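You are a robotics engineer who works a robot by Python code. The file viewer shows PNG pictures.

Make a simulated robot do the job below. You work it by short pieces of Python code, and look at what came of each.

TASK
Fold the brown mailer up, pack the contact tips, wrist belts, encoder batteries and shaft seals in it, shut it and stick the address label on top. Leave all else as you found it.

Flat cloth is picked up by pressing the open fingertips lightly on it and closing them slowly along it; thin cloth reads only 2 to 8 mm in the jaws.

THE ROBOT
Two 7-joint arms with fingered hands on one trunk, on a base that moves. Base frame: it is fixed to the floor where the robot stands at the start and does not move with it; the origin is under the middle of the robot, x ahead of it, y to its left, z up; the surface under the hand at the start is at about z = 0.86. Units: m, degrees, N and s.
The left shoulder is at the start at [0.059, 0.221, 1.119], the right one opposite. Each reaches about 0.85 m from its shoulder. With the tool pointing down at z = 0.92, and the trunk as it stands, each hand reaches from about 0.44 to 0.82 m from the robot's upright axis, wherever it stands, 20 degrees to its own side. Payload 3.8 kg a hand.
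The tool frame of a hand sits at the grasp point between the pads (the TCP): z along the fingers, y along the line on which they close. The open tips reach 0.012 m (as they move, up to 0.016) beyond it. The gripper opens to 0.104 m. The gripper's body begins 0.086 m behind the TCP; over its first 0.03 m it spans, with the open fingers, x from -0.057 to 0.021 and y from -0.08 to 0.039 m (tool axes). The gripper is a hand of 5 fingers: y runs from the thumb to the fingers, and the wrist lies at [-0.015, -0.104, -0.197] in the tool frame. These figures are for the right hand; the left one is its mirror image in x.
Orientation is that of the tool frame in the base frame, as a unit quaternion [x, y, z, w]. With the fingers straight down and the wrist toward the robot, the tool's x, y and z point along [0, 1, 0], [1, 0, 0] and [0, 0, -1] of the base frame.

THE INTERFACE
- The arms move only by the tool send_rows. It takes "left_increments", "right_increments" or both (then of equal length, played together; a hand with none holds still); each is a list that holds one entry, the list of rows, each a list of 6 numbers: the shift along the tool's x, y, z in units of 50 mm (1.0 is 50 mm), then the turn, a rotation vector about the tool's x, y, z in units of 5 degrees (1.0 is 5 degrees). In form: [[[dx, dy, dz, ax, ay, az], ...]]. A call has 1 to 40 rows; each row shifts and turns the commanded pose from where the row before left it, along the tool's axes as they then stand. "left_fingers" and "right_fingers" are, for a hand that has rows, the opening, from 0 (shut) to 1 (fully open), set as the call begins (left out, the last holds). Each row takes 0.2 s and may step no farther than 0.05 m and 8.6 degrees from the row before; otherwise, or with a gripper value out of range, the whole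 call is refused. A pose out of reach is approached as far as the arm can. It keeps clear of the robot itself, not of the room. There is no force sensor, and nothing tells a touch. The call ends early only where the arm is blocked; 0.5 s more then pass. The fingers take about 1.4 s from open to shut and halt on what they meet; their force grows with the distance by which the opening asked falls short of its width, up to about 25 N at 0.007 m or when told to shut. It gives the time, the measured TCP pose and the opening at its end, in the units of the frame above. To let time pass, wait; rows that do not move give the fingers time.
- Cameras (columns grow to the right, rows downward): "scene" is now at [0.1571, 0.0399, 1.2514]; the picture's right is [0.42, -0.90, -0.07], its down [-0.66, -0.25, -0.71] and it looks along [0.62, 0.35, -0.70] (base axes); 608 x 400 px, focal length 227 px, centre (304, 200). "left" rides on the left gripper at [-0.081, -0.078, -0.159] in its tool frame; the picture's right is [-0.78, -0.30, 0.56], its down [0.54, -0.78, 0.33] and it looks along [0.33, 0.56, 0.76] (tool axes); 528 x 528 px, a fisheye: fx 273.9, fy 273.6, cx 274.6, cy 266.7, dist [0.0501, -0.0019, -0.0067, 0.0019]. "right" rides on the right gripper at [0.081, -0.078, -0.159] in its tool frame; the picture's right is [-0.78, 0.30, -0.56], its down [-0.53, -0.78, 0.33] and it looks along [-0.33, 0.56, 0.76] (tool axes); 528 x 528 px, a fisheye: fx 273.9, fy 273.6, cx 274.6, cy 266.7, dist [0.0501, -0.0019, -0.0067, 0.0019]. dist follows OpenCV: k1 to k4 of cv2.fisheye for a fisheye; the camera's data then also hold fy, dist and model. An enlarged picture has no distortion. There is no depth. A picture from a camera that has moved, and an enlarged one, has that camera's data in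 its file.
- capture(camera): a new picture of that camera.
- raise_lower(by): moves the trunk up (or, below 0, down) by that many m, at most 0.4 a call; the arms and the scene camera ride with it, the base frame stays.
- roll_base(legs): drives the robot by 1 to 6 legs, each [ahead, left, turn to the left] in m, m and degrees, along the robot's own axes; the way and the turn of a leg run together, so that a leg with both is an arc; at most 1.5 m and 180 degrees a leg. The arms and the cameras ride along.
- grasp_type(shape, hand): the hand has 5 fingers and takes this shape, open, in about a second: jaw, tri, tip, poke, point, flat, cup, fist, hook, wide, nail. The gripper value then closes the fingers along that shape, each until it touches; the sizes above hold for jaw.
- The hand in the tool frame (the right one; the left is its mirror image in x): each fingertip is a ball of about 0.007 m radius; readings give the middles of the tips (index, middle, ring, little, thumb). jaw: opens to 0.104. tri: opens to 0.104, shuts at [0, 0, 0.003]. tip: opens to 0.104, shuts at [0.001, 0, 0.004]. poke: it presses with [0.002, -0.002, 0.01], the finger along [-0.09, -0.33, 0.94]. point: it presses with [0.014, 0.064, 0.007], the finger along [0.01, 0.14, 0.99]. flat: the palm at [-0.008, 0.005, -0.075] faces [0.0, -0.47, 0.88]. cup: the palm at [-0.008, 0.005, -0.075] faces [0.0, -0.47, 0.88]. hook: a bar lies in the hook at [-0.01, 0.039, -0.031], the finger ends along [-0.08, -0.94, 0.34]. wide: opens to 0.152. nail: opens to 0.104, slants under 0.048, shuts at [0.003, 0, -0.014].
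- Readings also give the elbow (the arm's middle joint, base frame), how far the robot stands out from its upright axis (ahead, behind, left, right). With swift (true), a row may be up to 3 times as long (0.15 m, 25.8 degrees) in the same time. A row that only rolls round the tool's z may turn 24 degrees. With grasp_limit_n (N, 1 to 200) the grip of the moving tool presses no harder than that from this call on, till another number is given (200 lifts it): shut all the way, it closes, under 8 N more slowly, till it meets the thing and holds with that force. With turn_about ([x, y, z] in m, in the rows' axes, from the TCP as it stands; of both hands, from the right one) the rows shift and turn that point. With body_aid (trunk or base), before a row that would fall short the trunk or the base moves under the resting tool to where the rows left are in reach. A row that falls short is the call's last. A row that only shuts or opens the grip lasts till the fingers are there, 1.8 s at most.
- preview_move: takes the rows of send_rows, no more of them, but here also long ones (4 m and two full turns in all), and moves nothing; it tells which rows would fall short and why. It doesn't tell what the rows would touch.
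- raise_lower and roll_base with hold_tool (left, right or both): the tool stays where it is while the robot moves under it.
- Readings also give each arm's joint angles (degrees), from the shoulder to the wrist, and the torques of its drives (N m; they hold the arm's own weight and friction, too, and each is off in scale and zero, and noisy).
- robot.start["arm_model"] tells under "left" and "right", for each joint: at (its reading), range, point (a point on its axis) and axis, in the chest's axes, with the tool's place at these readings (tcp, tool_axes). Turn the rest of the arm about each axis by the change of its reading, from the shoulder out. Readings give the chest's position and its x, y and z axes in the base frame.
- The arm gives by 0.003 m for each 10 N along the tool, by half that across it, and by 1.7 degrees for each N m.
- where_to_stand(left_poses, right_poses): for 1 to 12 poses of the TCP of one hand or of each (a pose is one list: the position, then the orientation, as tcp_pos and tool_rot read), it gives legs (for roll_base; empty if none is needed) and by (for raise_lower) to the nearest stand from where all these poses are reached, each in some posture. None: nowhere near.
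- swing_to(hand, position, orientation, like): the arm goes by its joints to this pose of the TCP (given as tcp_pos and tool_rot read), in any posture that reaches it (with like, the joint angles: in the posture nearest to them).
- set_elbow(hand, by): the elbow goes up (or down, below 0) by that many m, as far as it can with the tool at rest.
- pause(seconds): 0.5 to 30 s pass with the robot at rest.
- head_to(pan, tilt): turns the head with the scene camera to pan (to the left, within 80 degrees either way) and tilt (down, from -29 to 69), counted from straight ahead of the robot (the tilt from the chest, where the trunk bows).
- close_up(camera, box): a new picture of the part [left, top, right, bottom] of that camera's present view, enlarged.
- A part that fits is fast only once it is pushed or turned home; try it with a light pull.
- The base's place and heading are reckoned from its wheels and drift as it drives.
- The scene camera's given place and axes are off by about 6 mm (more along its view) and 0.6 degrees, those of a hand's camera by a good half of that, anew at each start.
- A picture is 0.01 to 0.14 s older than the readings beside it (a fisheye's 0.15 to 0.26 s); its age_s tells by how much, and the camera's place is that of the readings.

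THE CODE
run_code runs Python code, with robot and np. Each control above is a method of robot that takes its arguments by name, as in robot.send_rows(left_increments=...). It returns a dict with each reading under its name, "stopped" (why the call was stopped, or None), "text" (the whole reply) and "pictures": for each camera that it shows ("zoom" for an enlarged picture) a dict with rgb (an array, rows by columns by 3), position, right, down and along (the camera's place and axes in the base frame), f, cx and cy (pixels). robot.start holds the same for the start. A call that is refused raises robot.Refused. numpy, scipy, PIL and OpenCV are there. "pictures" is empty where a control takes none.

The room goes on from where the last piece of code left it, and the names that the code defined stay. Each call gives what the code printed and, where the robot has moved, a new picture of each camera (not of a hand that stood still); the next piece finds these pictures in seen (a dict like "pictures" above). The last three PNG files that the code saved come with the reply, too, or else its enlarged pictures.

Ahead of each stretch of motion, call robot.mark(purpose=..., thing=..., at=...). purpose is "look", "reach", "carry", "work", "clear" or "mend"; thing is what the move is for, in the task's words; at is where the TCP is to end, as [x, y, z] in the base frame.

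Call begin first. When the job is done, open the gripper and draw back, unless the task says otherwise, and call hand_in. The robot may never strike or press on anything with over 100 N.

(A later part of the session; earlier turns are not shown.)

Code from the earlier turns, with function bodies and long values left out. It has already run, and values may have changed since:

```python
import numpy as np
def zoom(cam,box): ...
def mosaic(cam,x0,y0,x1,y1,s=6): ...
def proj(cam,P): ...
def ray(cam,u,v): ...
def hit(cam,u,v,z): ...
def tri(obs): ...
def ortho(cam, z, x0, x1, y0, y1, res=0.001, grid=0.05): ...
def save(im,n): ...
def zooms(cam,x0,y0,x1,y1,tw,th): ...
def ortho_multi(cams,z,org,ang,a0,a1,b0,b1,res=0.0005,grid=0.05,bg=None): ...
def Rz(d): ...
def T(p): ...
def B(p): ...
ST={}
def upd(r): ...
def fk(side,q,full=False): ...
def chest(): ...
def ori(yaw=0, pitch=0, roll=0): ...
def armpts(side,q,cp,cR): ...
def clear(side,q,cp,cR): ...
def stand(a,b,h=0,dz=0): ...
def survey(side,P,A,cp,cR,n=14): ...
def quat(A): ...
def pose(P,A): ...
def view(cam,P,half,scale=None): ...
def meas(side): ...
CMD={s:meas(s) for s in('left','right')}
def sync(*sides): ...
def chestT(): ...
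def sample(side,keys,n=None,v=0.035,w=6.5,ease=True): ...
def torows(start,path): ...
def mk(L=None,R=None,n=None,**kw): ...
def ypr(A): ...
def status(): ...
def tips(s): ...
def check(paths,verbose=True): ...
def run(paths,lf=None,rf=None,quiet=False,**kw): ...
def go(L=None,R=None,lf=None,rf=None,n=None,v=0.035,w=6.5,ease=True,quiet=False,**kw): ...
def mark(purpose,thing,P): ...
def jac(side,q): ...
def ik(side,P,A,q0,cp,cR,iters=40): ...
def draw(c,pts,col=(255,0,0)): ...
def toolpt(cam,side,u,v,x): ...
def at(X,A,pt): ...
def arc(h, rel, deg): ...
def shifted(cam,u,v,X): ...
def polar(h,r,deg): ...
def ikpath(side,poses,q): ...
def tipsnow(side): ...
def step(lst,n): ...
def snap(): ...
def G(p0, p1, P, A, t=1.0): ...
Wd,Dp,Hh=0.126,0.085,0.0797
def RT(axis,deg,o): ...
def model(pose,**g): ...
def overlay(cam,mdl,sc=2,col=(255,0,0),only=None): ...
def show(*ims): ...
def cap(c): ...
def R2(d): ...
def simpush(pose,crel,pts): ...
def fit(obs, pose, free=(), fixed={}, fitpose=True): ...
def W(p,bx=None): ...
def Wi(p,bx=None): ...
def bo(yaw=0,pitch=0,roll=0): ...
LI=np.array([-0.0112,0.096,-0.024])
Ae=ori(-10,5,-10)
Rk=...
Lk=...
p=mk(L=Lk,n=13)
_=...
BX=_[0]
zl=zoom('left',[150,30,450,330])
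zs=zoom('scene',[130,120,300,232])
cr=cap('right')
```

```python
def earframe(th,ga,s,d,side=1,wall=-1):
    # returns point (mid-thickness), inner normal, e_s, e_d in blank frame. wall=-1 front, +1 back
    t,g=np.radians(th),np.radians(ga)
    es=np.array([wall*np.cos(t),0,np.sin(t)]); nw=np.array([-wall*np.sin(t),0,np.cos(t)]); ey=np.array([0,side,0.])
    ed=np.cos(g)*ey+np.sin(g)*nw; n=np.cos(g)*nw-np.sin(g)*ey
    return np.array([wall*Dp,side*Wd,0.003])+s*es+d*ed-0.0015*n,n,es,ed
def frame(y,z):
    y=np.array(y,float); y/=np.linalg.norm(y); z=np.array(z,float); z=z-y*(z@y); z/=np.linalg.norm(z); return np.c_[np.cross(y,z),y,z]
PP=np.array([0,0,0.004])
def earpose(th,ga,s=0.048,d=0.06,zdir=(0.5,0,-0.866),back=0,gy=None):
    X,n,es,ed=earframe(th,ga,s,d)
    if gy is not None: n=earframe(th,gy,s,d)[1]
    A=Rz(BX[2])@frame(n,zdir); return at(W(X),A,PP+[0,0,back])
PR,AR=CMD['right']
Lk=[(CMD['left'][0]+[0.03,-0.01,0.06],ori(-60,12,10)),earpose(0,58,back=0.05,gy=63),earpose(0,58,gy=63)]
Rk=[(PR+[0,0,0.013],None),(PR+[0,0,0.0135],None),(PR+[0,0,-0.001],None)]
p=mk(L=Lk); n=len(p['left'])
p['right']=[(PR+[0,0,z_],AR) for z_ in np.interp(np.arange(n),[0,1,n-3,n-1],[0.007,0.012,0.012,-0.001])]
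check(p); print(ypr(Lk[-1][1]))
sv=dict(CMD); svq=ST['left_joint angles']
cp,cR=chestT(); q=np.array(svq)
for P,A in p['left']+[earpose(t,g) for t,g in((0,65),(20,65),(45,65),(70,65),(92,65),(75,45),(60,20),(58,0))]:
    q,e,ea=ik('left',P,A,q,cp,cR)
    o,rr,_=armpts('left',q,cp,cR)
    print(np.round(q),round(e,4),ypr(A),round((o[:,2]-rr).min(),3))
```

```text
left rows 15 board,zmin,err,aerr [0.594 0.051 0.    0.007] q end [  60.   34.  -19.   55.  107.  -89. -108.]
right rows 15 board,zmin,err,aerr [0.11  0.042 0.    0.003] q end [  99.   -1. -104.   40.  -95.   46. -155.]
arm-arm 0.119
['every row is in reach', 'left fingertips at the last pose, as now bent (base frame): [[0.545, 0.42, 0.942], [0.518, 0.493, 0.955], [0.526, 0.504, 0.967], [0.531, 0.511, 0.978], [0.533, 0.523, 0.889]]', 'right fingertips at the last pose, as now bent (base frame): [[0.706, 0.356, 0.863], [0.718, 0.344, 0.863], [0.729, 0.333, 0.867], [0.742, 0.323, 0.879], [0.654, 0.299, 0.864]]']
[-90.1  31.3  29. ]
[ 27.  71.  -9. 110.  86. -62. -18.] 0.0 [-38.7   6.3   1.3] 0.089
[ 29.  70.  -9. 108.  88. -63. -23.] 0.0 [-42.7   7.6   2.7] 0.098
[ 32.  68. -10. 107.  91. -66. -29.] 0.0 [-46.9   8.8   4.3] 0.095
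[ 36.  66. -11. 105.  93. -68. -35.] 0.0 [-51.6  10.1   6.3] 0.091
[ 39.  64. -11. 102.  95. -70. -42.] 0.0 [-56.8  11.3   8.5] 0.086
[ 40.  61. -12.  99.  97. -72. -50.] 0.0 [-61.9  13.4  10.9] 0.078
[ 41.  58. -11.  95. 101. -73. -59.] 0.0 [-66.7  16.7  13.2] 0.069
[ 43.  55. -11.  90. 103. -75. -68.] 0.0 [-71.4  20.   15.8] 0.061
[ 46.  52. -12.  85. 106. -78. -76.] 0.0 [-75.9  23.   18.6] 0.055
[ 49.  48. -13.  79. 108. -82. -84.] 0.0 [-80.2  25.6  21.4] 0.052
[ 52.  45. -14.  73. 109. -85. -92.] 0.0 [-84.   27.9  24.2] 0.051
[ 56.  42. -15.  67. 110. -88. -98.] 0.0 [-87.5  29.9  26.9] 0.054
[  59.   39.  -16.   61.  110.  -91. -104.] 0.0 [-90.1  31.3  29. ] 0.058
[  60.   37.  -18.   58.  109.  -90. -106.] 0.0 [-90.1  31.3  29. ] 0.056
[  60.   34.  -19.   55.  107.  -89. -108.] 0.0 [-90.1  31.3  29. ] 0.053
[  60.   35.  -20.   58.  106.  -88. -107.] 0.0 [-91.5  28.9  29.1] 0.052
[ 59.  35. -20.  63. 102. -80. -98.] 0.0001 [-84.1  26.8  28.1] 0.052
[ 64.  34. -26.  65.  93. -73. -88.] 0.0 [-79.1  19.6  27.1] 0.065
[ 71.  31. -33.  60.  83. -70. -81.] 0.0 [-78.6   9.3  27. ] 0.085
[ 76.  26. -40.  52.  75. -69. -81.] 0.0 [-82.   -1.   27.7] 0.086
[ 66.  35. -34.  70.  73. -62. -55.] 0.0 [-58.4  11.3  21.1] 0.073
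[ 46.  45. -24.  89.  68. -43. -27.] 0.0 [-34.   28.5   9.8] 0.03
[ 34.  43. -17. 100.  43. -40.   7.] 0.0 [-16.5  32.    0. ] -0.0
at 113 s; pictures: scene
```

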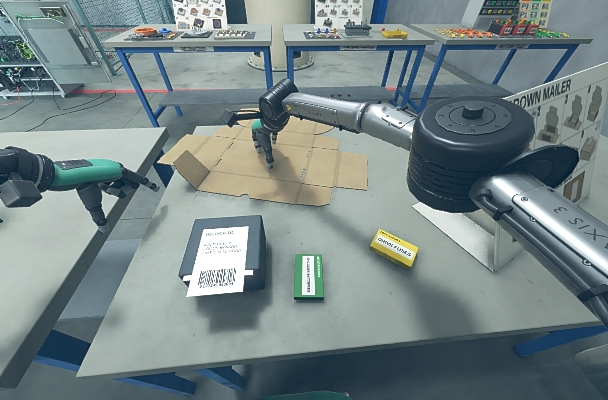

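```python
mark('reach','ear of the brown mailer',Lk[-1][0])
r=run(p,lf=0.4,rf=1.0); print(np.array([Wi(x) for x in tips('left')])); print(np.array([Wi(x) for x in tips('right')]))
zl=zoom('left',[170,170,400,400]); cr=cap('right')
show(overlay(zl,model(BX,efL=54)),overlay(cr,model(BX,efL=54)))
```

```text
left tip p [-0.0105  0.2934  0.0568] ypr [-90.2  31.1  29.1] err mm [-1.   0.2  0.7] deg 0.2 gap 0.041 q [59.4, 33.9, -17.5, 55.7, 106.3, -89.1, -107.9] elb [-0.374  0.435  0.118]
right jaw p [0.0673 0.1034 0.012 ] ypr [20.7  1.1 -0.2] err mm [1.3 0.4 5. ] deg 1.1 gap 0.102 q [100.3, 0.1, -104.1, 41.8, -95.9, 45.7, -152.7] elb [-0.295 -0.137  0.255]
[[-0.1346  0.1347  0.0661]
 [-0.1539  0.1843  0.0944]
 [-0.1446  0.194   0.1072]
 [-0.1388  0.2     0.1177]
 [-0.1348  0.184   0.0418]]
[[ 0.0341  0.0396  0.0104]
 [ 0.0453  0.027   0.0104]
 [ 0.0572  0.0141  0.0132]
 [ 0.063   0.0003  0.0312]
 [-0.0547 -0.0362  0.01  ]]
at 117 s; pictures: scene, right, left, v022.png, v023.png
```

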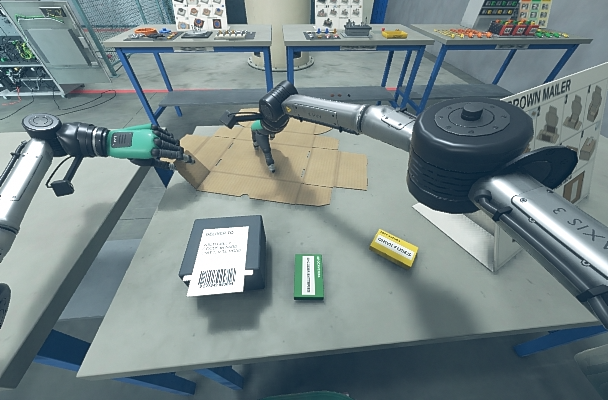

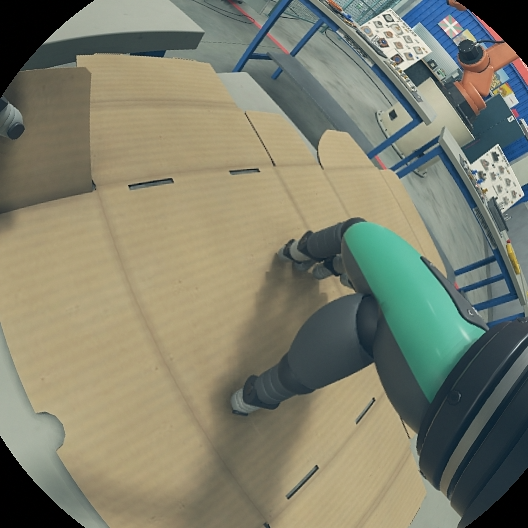

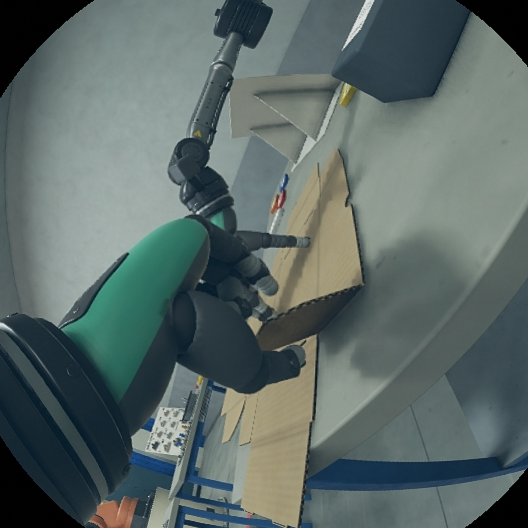

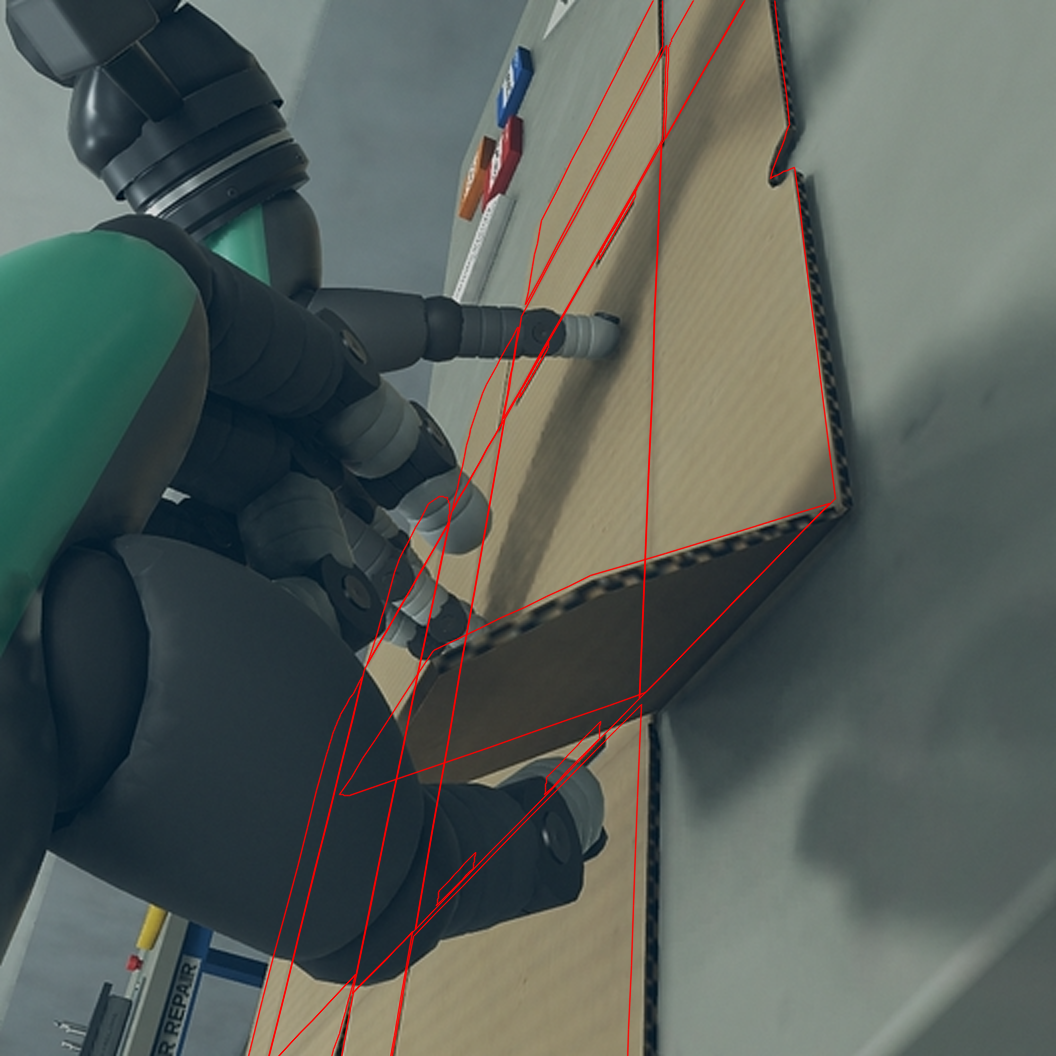

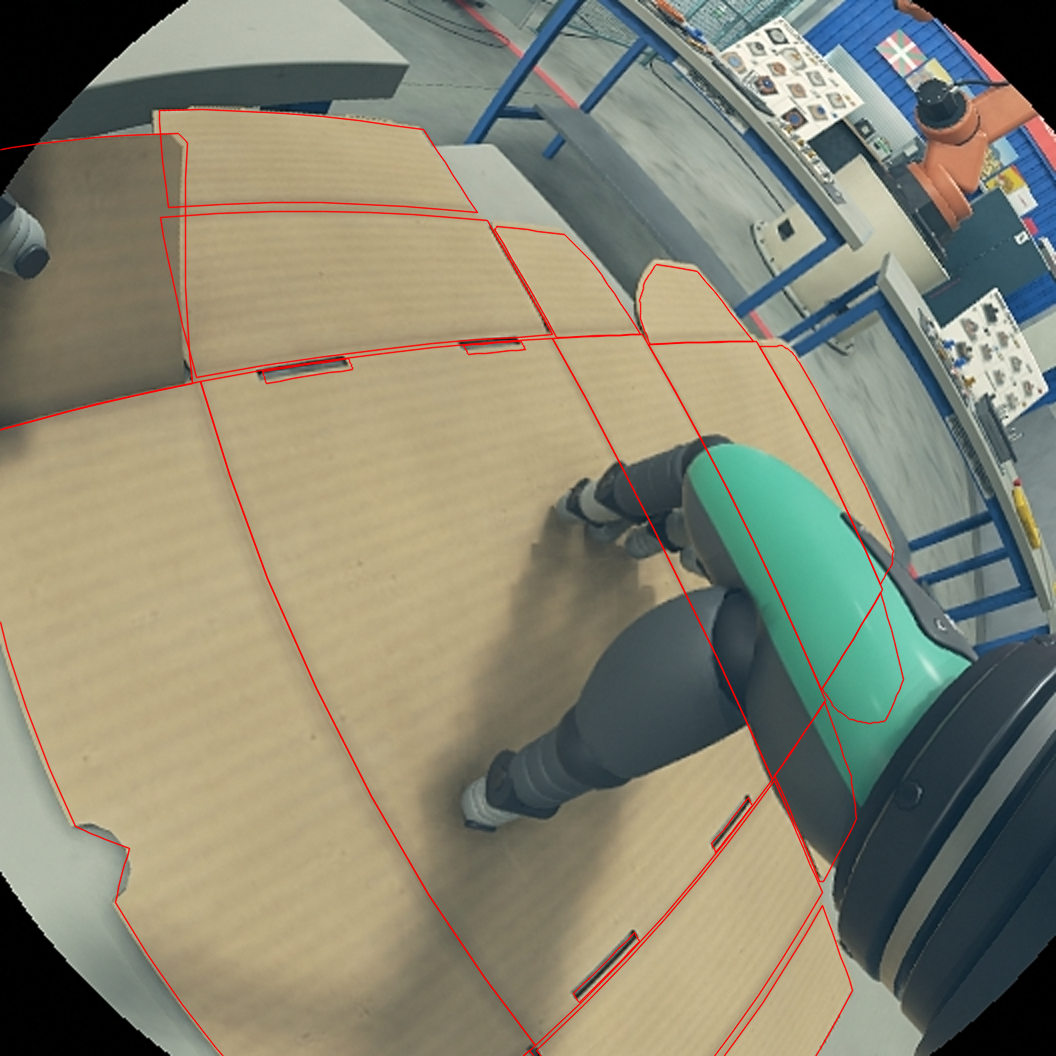

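```python
mark('work','front wall of the brown mailer',earpose(45,65)[0])
r=go(L=[earpose(0,58,gy=63)],R=[(CMD['right'][0]+[0,0,-0.002],None)],n=1,lf=0); t0=np.array(ST['left_joint torques'])
r=go(L=[earpose(t,g) for t,g in((8,62),(18,65),(30,65),(45,65))],n=7); print(t0,ST['left_joint torques'])
zl=zoom('left',[170,130,420,380]); cr=cap('right')
show(overlay(zl,model(BX,f=45,efL=65)),overlay(cr,model(BX,f=45,efL=65)))
```

```text
left tip p [-0.0111  0.2931  0.0567] ypr [-90.2  31.1  29.1] err mm [-1.7 -0.1  0.6] deg 0.2 gap 0.0291 q [59.3, 33.9, -17.5, 55.9, 106.3, -89.0, -107.8] elb [-0.373  0.439  0.118]
right jaw p [0.0666 0.1046 0.012 ] ypr [20.8  1.4 -0.1] err mm [0.6 1.6 7. ] deg 1.5 gap 0.0989 q [100.3, 0.4, -104.3, 42.5, -96.3, 45.3, -152.2] elb [-0.292 -0.136  0.254]
left tip p [0.0372 0.2721 0.0788] ypr [-79.   19.6  27.1] err mm [-1.2  0.8  0.5] deg 0.1 gap 0.0002 q [63.1, 34.5, -25.1, 65.8, 92.6, -72.8, -87.0] elb [-0.365  0.438  0.132]
right jaw p [0.0688 0.1043 0.0122] ypr [20.5  0.9 -0.1] err mm [2.8 1.3 7.2] deg 1.0 gap 0.0948 q [100.1, -0.3, -104.0, 40.9, -95.6, 46.0, -153.3] elb [-0.295 -0.133  0.253]
[13.71  5.68  3.64  5.01  1.28  0.16  0.06] [15.45, 5.11, 6.42, 5.26, 1.1, 1.46, -0.2]
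at 120 s; pictures: scene, right, left, v024.png, v025.png
```

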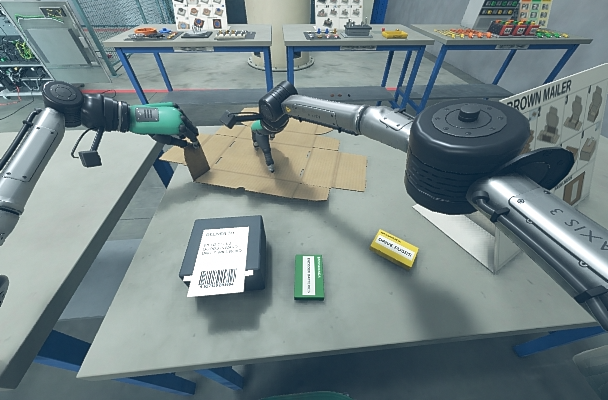

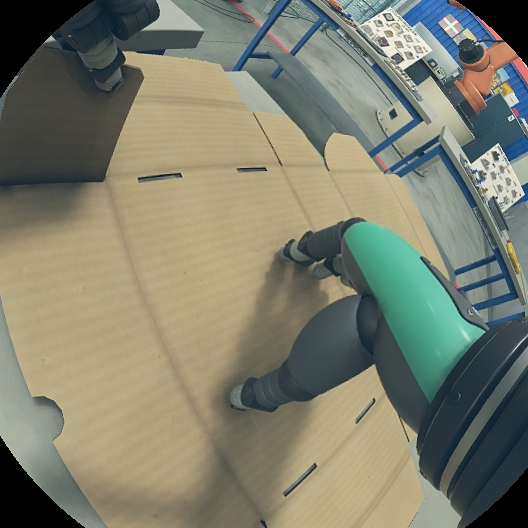

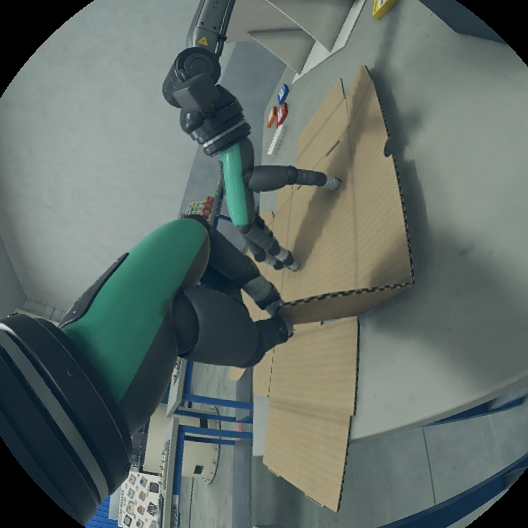

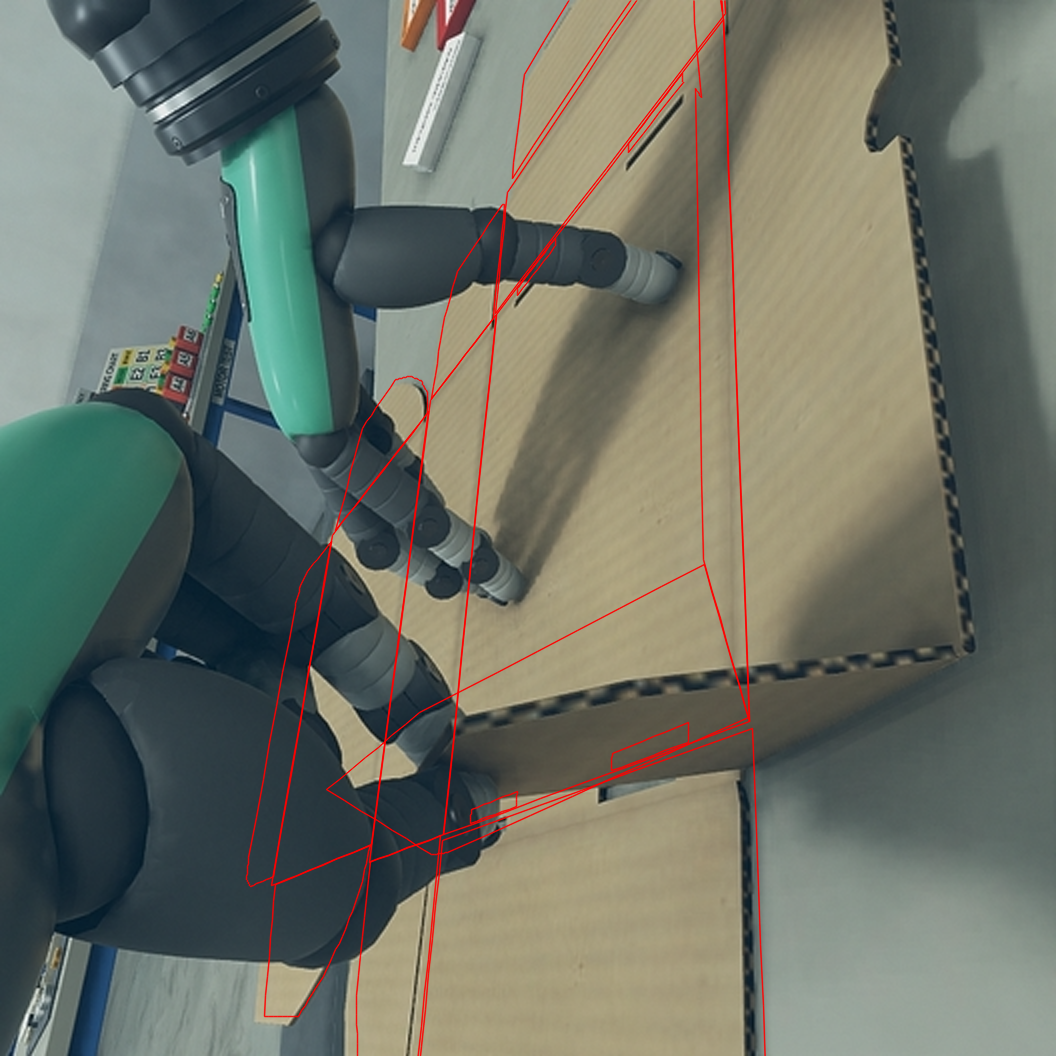

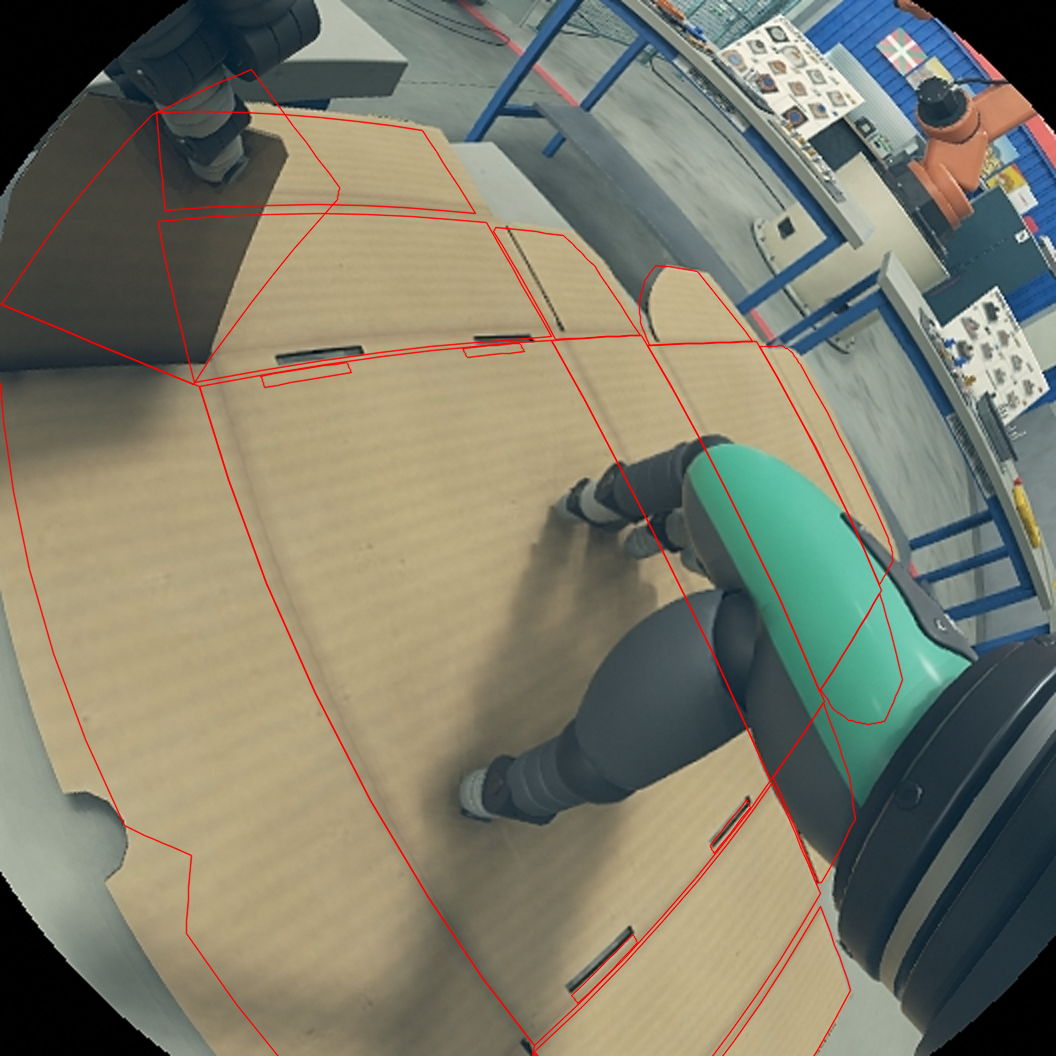

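```python
ps,g=fit([(cr,'efL',0,206/2,362/2),(cr,'efL',2,283/2,135/2),(cr,'efL',3,88/2,97/2),(cr,'f',5,107/2,882/2),(cr,'f',3,62/2,792/2),(cr,'slotL0',0,277/2,362/2),(cr,'slotR0',0,571/2,992/2),(cr,'slotR1',1,746/2,798/2),(zl,'f',2,960/2,645/2),(zl,'f',3,903/2,138/2),(zl,'efL',4,600/2,682/2)],BX,{'f':17,'efL':65})
X,loc=tipsnow('left'); mid=Wi((X[0]+X[4])/2,ps); O,n,es,ed=earframe(g['f'],g['efL'],0,0); print('s,d,n',(mid-O)@es,(mid-O)@ed,(mid-O)@n, loc[[0,4]])
show(overlay(cr,model(ps,**g)))
```

```text
pose [  0.0788   0.1043 -18.5204] {'f': 13.8, 'efL': 74.8} res mm [1.2 2.  0.9 1.  0.3 2.7 4.2 1.3 1.6 1.7 2.4]
s,d,n 0.02389081187712336 0.07175548508205905 0.001688234436723456 [[-0.0029  0.0056  0.002 ]
 [-0.0006 -0.0057  0.0016]]
at 122 s; pictures: scene, right, v026.png
```

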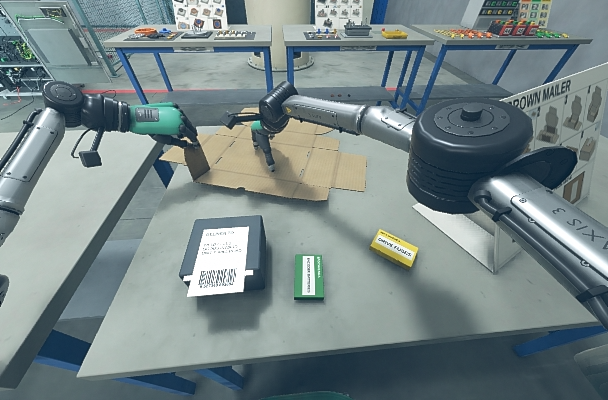

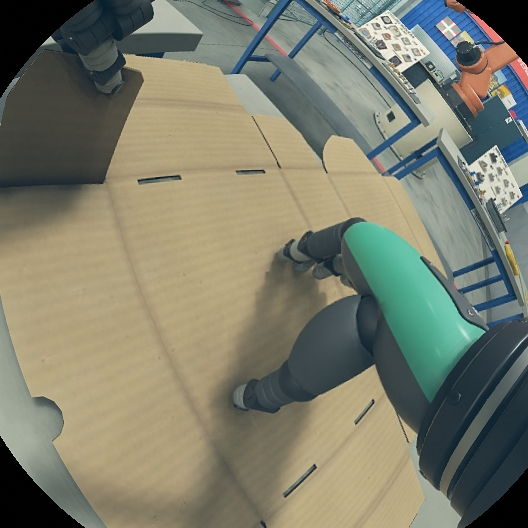

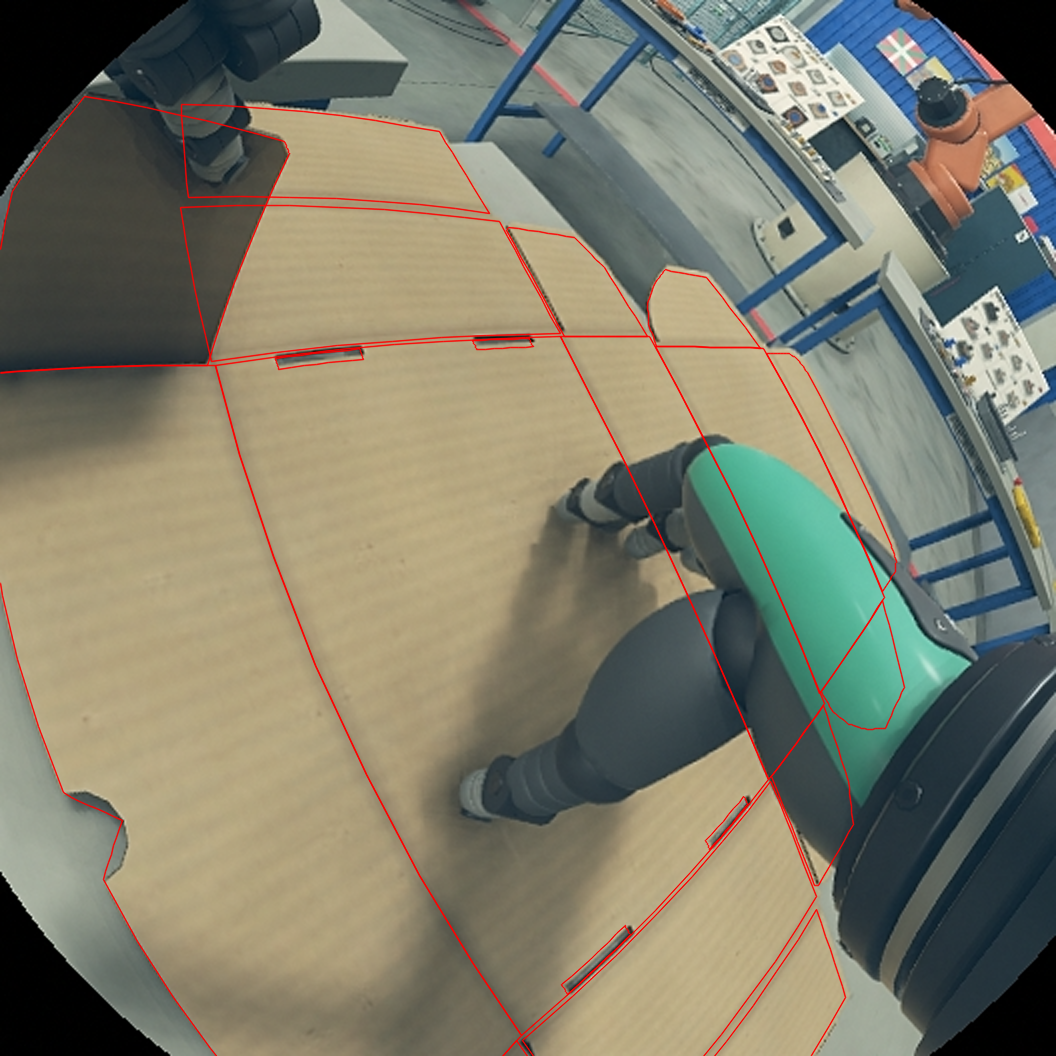

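```python
def torq(side,n=2):
    out=[]
    for i in range(n): upd(robot.pause(seconds=0.5)); out.append(ST[side+'_joint torques'])
    return np.mean(out,0)
def force(side,dt):
    p,a,J=jac(side,np.array(ST[side+'_joint angles'])); w=np.array([1,1,1.5,1.5,4,4,4])
    F,res,_,_=np.linalg.lstsq(J[:3].T*w[:,None],dt*w,rcond=None); return chestT()[1]@F,np.round(J[:3].T@F-dt,2)
def grip(side,v,**kw):
    r=upd(robot.send_rows(**{side+'_increments':[[[0,0,0,0,0,0]]],side+'_fingers':float(v)},**kw)); return r
ta=torq('left')
mark('mend','ear of the brown mailer',CMD['left'][0])
grip('left',0.25); tb=torq('left'); print(ta,tb); print('force by hand',force('left',ta-tb)); status()
cr=cap('right'); show(overlay(cr,model(ps,efL=54)))
```

```text
[15.67   4.245  5.745  5.01   1.235  1.245 -0.185] [13.905  4.715  5.015  4.415  1.06   0.47   0.02 ]
force by hand (array([ 3.1946, -0.9105,  1.7951]), array([-0.08, -0.05,  0.07, -0.08,  0.01,  0.02,  0.1 ]))
left tip p [0.0369 0.271  0.0798] ypr [-79.   19.6  27.2] err mm [-1.4 -0.3  1.5] deg 0.1 gap 0.0267 q [63.2, 34.4, -25.1, 65.6, 92.7, -72.8, -87.1] elb [-0.366  0.435  0.135]
right jaw p [0.0686 0.104  0.0125] ypr [20.8  1.4 -0.1] err mm [2.6 1.  7.5] deg 1.5 gap 0.0923 q [100.2, 0.1, -104.1, 41.8, -96.0, 45.4, -152.7] elb [-0.294 -0.134  0.251]
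at 128 s; pictures: scene, left, v027.png
```

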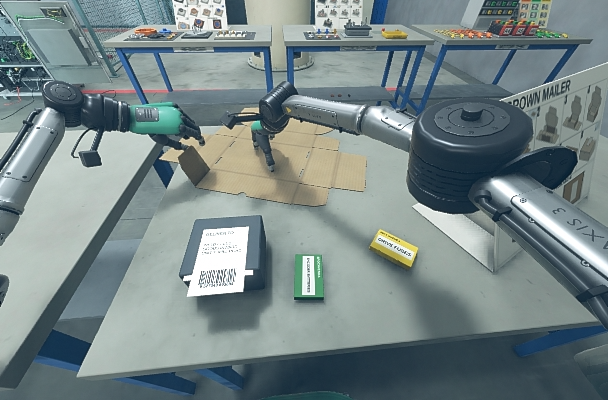

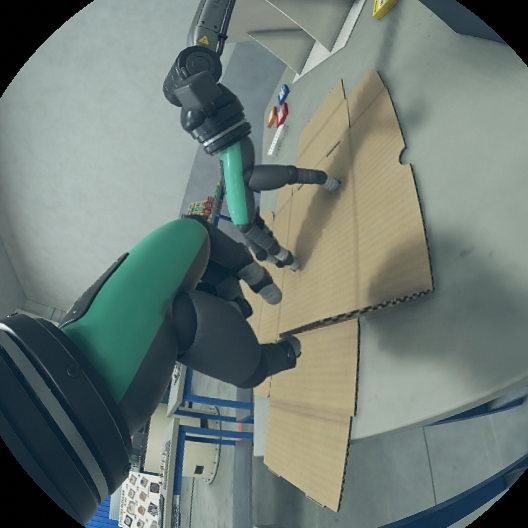

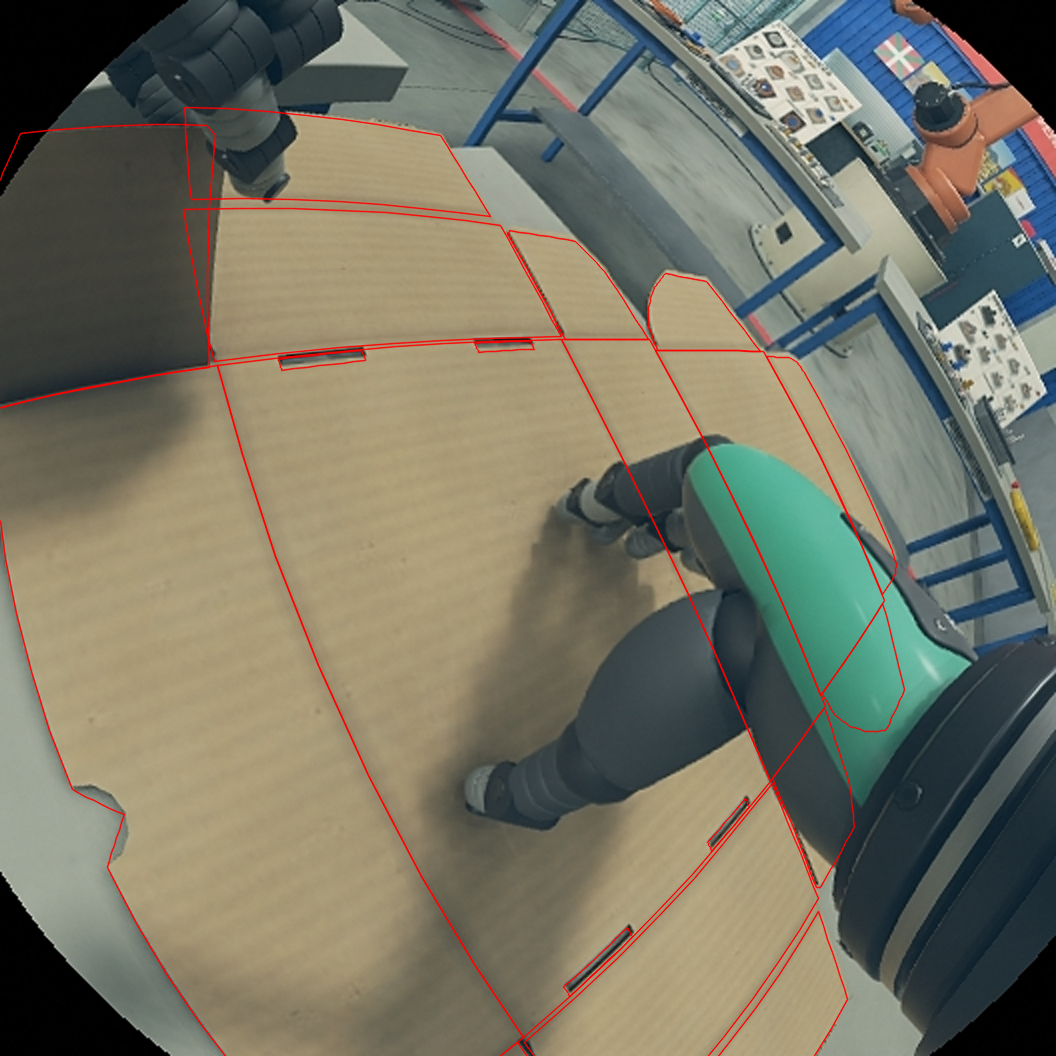

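```python
BX=ps
def prev(side,P,A):
    r=robot.preview_move(**{side+'_increments':[torows(CMD[side],[(np.array(P,float),A)])]}); return r['text']
for a_ in (0.10,0.14,0.18,0.22,0.26,0.32):
    print(a_,prev('left',[a_,0.30,0.02],ori(0,0)).split('\nleft fing')[0])
```

```text
0.1 every row is in reach
0.14 every row is in reach
0.18 left hand would fall short: row 1 (row 1: the arm is stretched; short by 0.027 m and 15.0 degrees; the last pose is in reach with the trunk moved by -0.1 m; with body_aid the robot looks for a place from which the rows are in reach)
0.22 left hand would fall short: row 1 (row 1: the arm is stretched; short by 0.063 m and 29.0 degrees; no clear posture reaches the last pose from here; it does with the base 0.1 m ahead and 0.0 to the left and the trunk moved by -0.15; with body_aid the robot looks for a place from which the rows are in reach)
0.26 left hand would fall short: row 1 (row 1: the arm is stretched; short by 0.105 m and 40.0 degrees; no clear posture reaches the last pose from here; it does with the base 0.2 m ahead and 0.0 to the left; with body_aid the robot looks for a place from which the rows are in reach)
0.32 left hand would fall short: row 1 (row 1: the arm is stretched; short by 0.171 m and 53.0 degrees; no clear posture reaches the last pose from here; it does with the base 0.2 m ahead and 0.0 to the left and the trunk moved by -0.15; with body_aid the robot looks for a place from which the rows are in reach)
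at 130 s; pictures: scene
```

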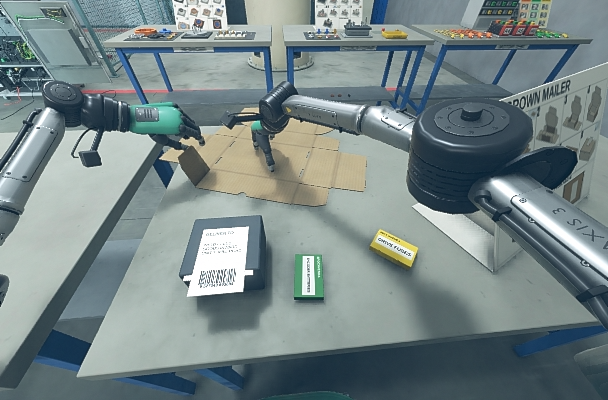

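```python
Xp=earframe(0,58,0.048,0.056)[0]; c0=W(Xp); print(c0)
for d in ([-0.04,0.11],[-0.05,0.11],[-0.06,0.11]):
    lg=simpush(BX,Xp[:2],np.array([c0[:2]+d])); m_=model(lg[-1][0]); print(d,lg[-1][0],'root',m_['efL'][0,:2],'f',m_['f'][[2,6],:2].ravel(),'efR',m_['efR'][[3,4],:2].ravel(),'iL',m_['iL'][1,:2],'iR',m_['iR'][1,:2])
mark('mend','ear of the brown mailer',earpose(0,58,d=0.056)[0])
r=go(L=[earpose(20,60,d=0.062),earpose(0,58,d=0.056,gy=62)],lf=0.35,n=4,quiet=True)
grip('left',0); status()
zl=zoom('left',[170,170,420,420]); show(overlay(zl,model(BX,efL=58)))
```

```text
[0.0025 0.2954 0.0497]
[-0.04, 0.11] [  0.026   0.21  -22.344] root [-0.0075  0.36  ] f [-0.0784  0.3892 -0.1742  0.1561] efR [-0.1883  0.0754 -0.1899  0.103 ] iL [0.0651 0.5129] iR [-0.1592 -0.0328]
[-0.05, 0.11] [  0.02    0.211 -21.116] root [-0.0167  0.3602] f [-0.0882  0.3879 -0.179   0.1528] efR [-0.1913  0.0718 -0.1935  0.0994] iL [0.0526 0.5147] iR [-0.16   -0.0357]
[-0.06, 0.11] [  0.014   0.213 -19.902] root [-0.0259  0.3614] f [-0.098   0.3875 -0.1838  0.1506] efR [-0.1943  0.0693 -0.1971  0.0969] iL [0.0401 0.5173] iR [-0.1607 -0.0375]
left tip p [-0.0011  0.2971  0.0543] ypr [-91.4  32.5  28.8] err mm [-2.1 -0.5  1.6] deg 0.1 gap 0.0 q [65.0, 31.5, -19.3, 45.2, 106.1, -92.7, -113.0] elb [-0.356  0.424  0.14 ]
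right jaw p [0.0682 0.1038 0.0124] ypr [20.8  1.3 -0.1] err mm [2.2 0.8 7.4] deg 1.3 gap 0.0917 q [100.2, 0.1, -104.1, 41.8, -96.0, 45.5, -152.7] elb [-0.294 -0.134  0.251]
at 133 s; pictures: scene, left, v028.png
```

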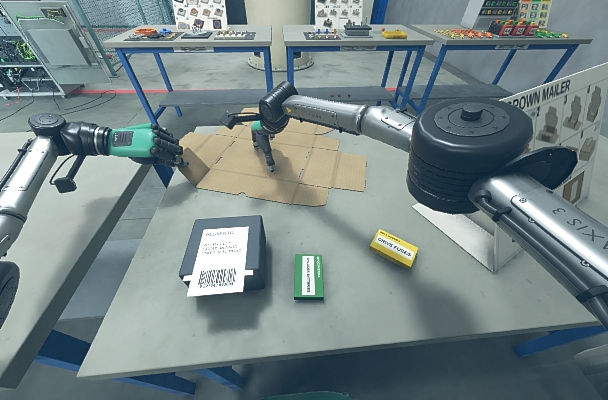

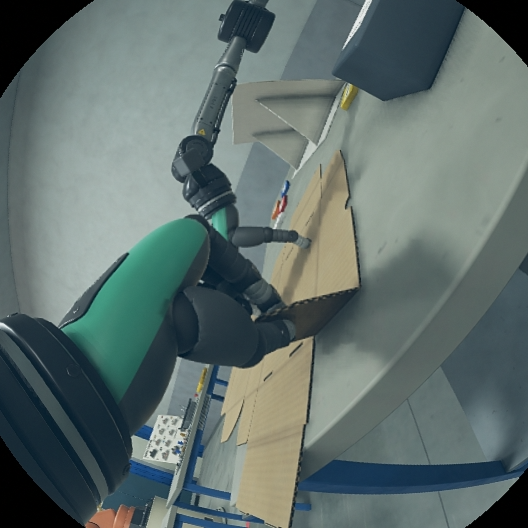

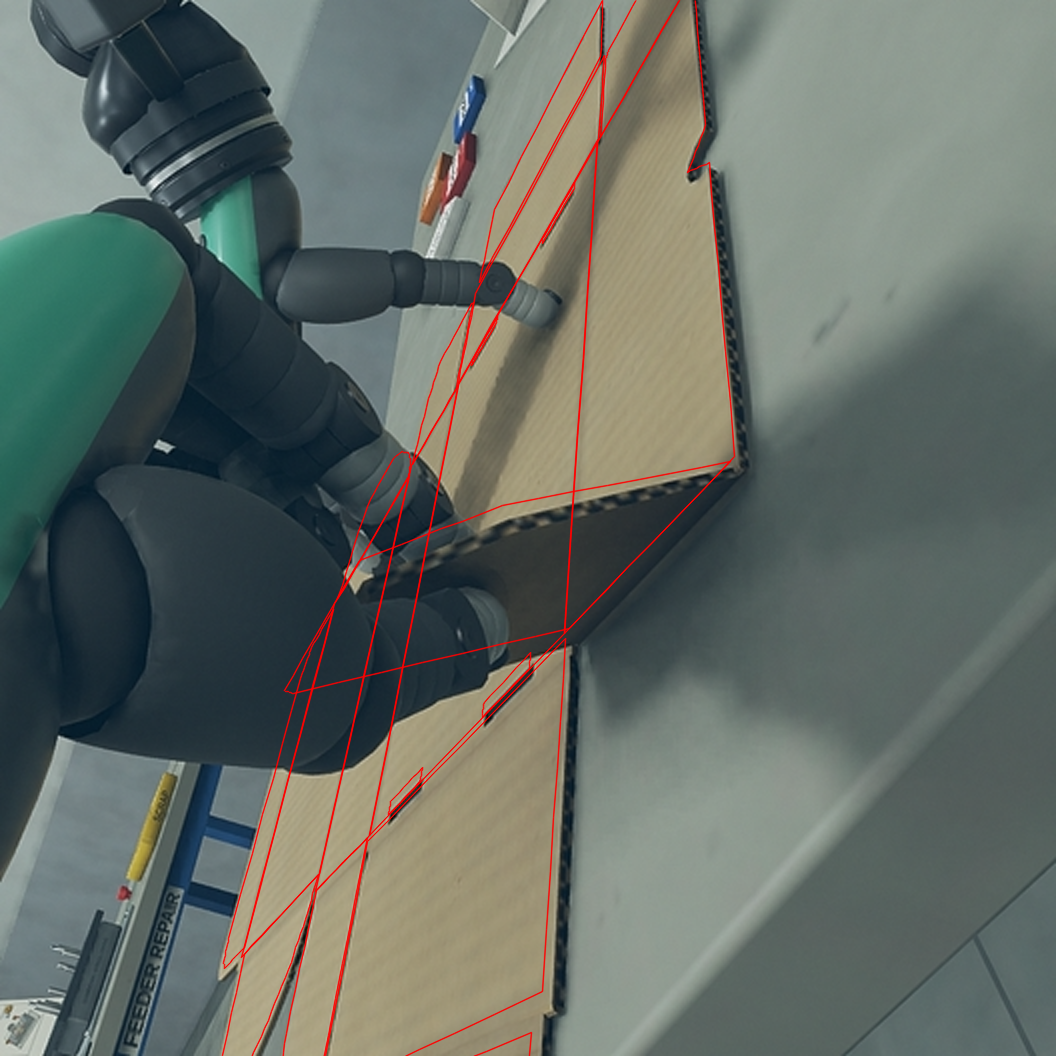

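```python
PL,AL=CMD['left']; PR,AR=CMD['right']
mark('carry','brown mailer',PL+[-0.04,0.11,0])
p0=mk(L=[(PL+[0,0,0.004],None)],R=[(PR+[0,0,0.03],None)],n=2); sv=dict(CMD)
for s in p0: CMD[s]=p0[s][-1]
p1=mk(L=[(PL+[-0.005,0.014,0.010],None),(PL+[-0.035,0.097,0.010],None),(PL+[-0.04,0.11,0.0],None)],R=[([0.01,0.16,0.04],ori(21))],n=9); CMD.update(sv)
p={s:p0[s]+p1[s] for s in p0}; check(p); r=run(p)
BX=(0.026,0.21,-22.3)
cl=cap('left'); cr=cap('right'); show(overlay(cl,model(BX,efL=58)),overlay(cr,model(BX,efL=58)))
```

```text
left rows 11 board,zmin,err,aerr [0.602 0.059 0.    0.01 ] q end [  68.   40.  -17.   34.  108. -104. -122.]
right rows 11 board,zmin,err,aerr [0.108 0.055 0.    0.011] q end [ 106.    0. -106.   57. -100.   51. -137.]
arm-arm 0.129
['every row is in reach', 'left fingertips at the last pose, as now bent (base frame): [[0.467, 0.561, 0.911], [0.443, 0.59, 0.954], [0.452, 0.601, 0.967], [0.457, 0.607, 0.976], [0.467, 0.572, 0.907]]', 'right fingertips at the last pose, as now bent (base frame): [[0.646, 0.401, 0.897], [0.659, 0.39, 0.896], [0.672, 0.378, 0.9], [0.679, 0.364, 0.918], [0.568, 0.319, 0.899]]']
left tip p [-0.0404  0.4068  0.0557] ypr [-91.2  32.7  28.9] err mm [-1.3 -0.8  3. ] deg 0.3 gap 0.0 q [66.5, 39.7, -15.3, 36.2, 107.0, -104.5, -120.3] elb [-0.371  0.462  0.158]
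right jaw p [0.0111 0.1614 0.041 ] ypr [20.7  0.  -0.1] err mm [1.1 1.4 1. ] deg 0.3 gap 0.1028 q [106.6, 0.3, -106.0, 57.0, -100.7, 51.1, -136.0] elb [-0.295 -0.136  0.285]
at 136 s; pictures: scene, right, left, v029.png, v030.png
```

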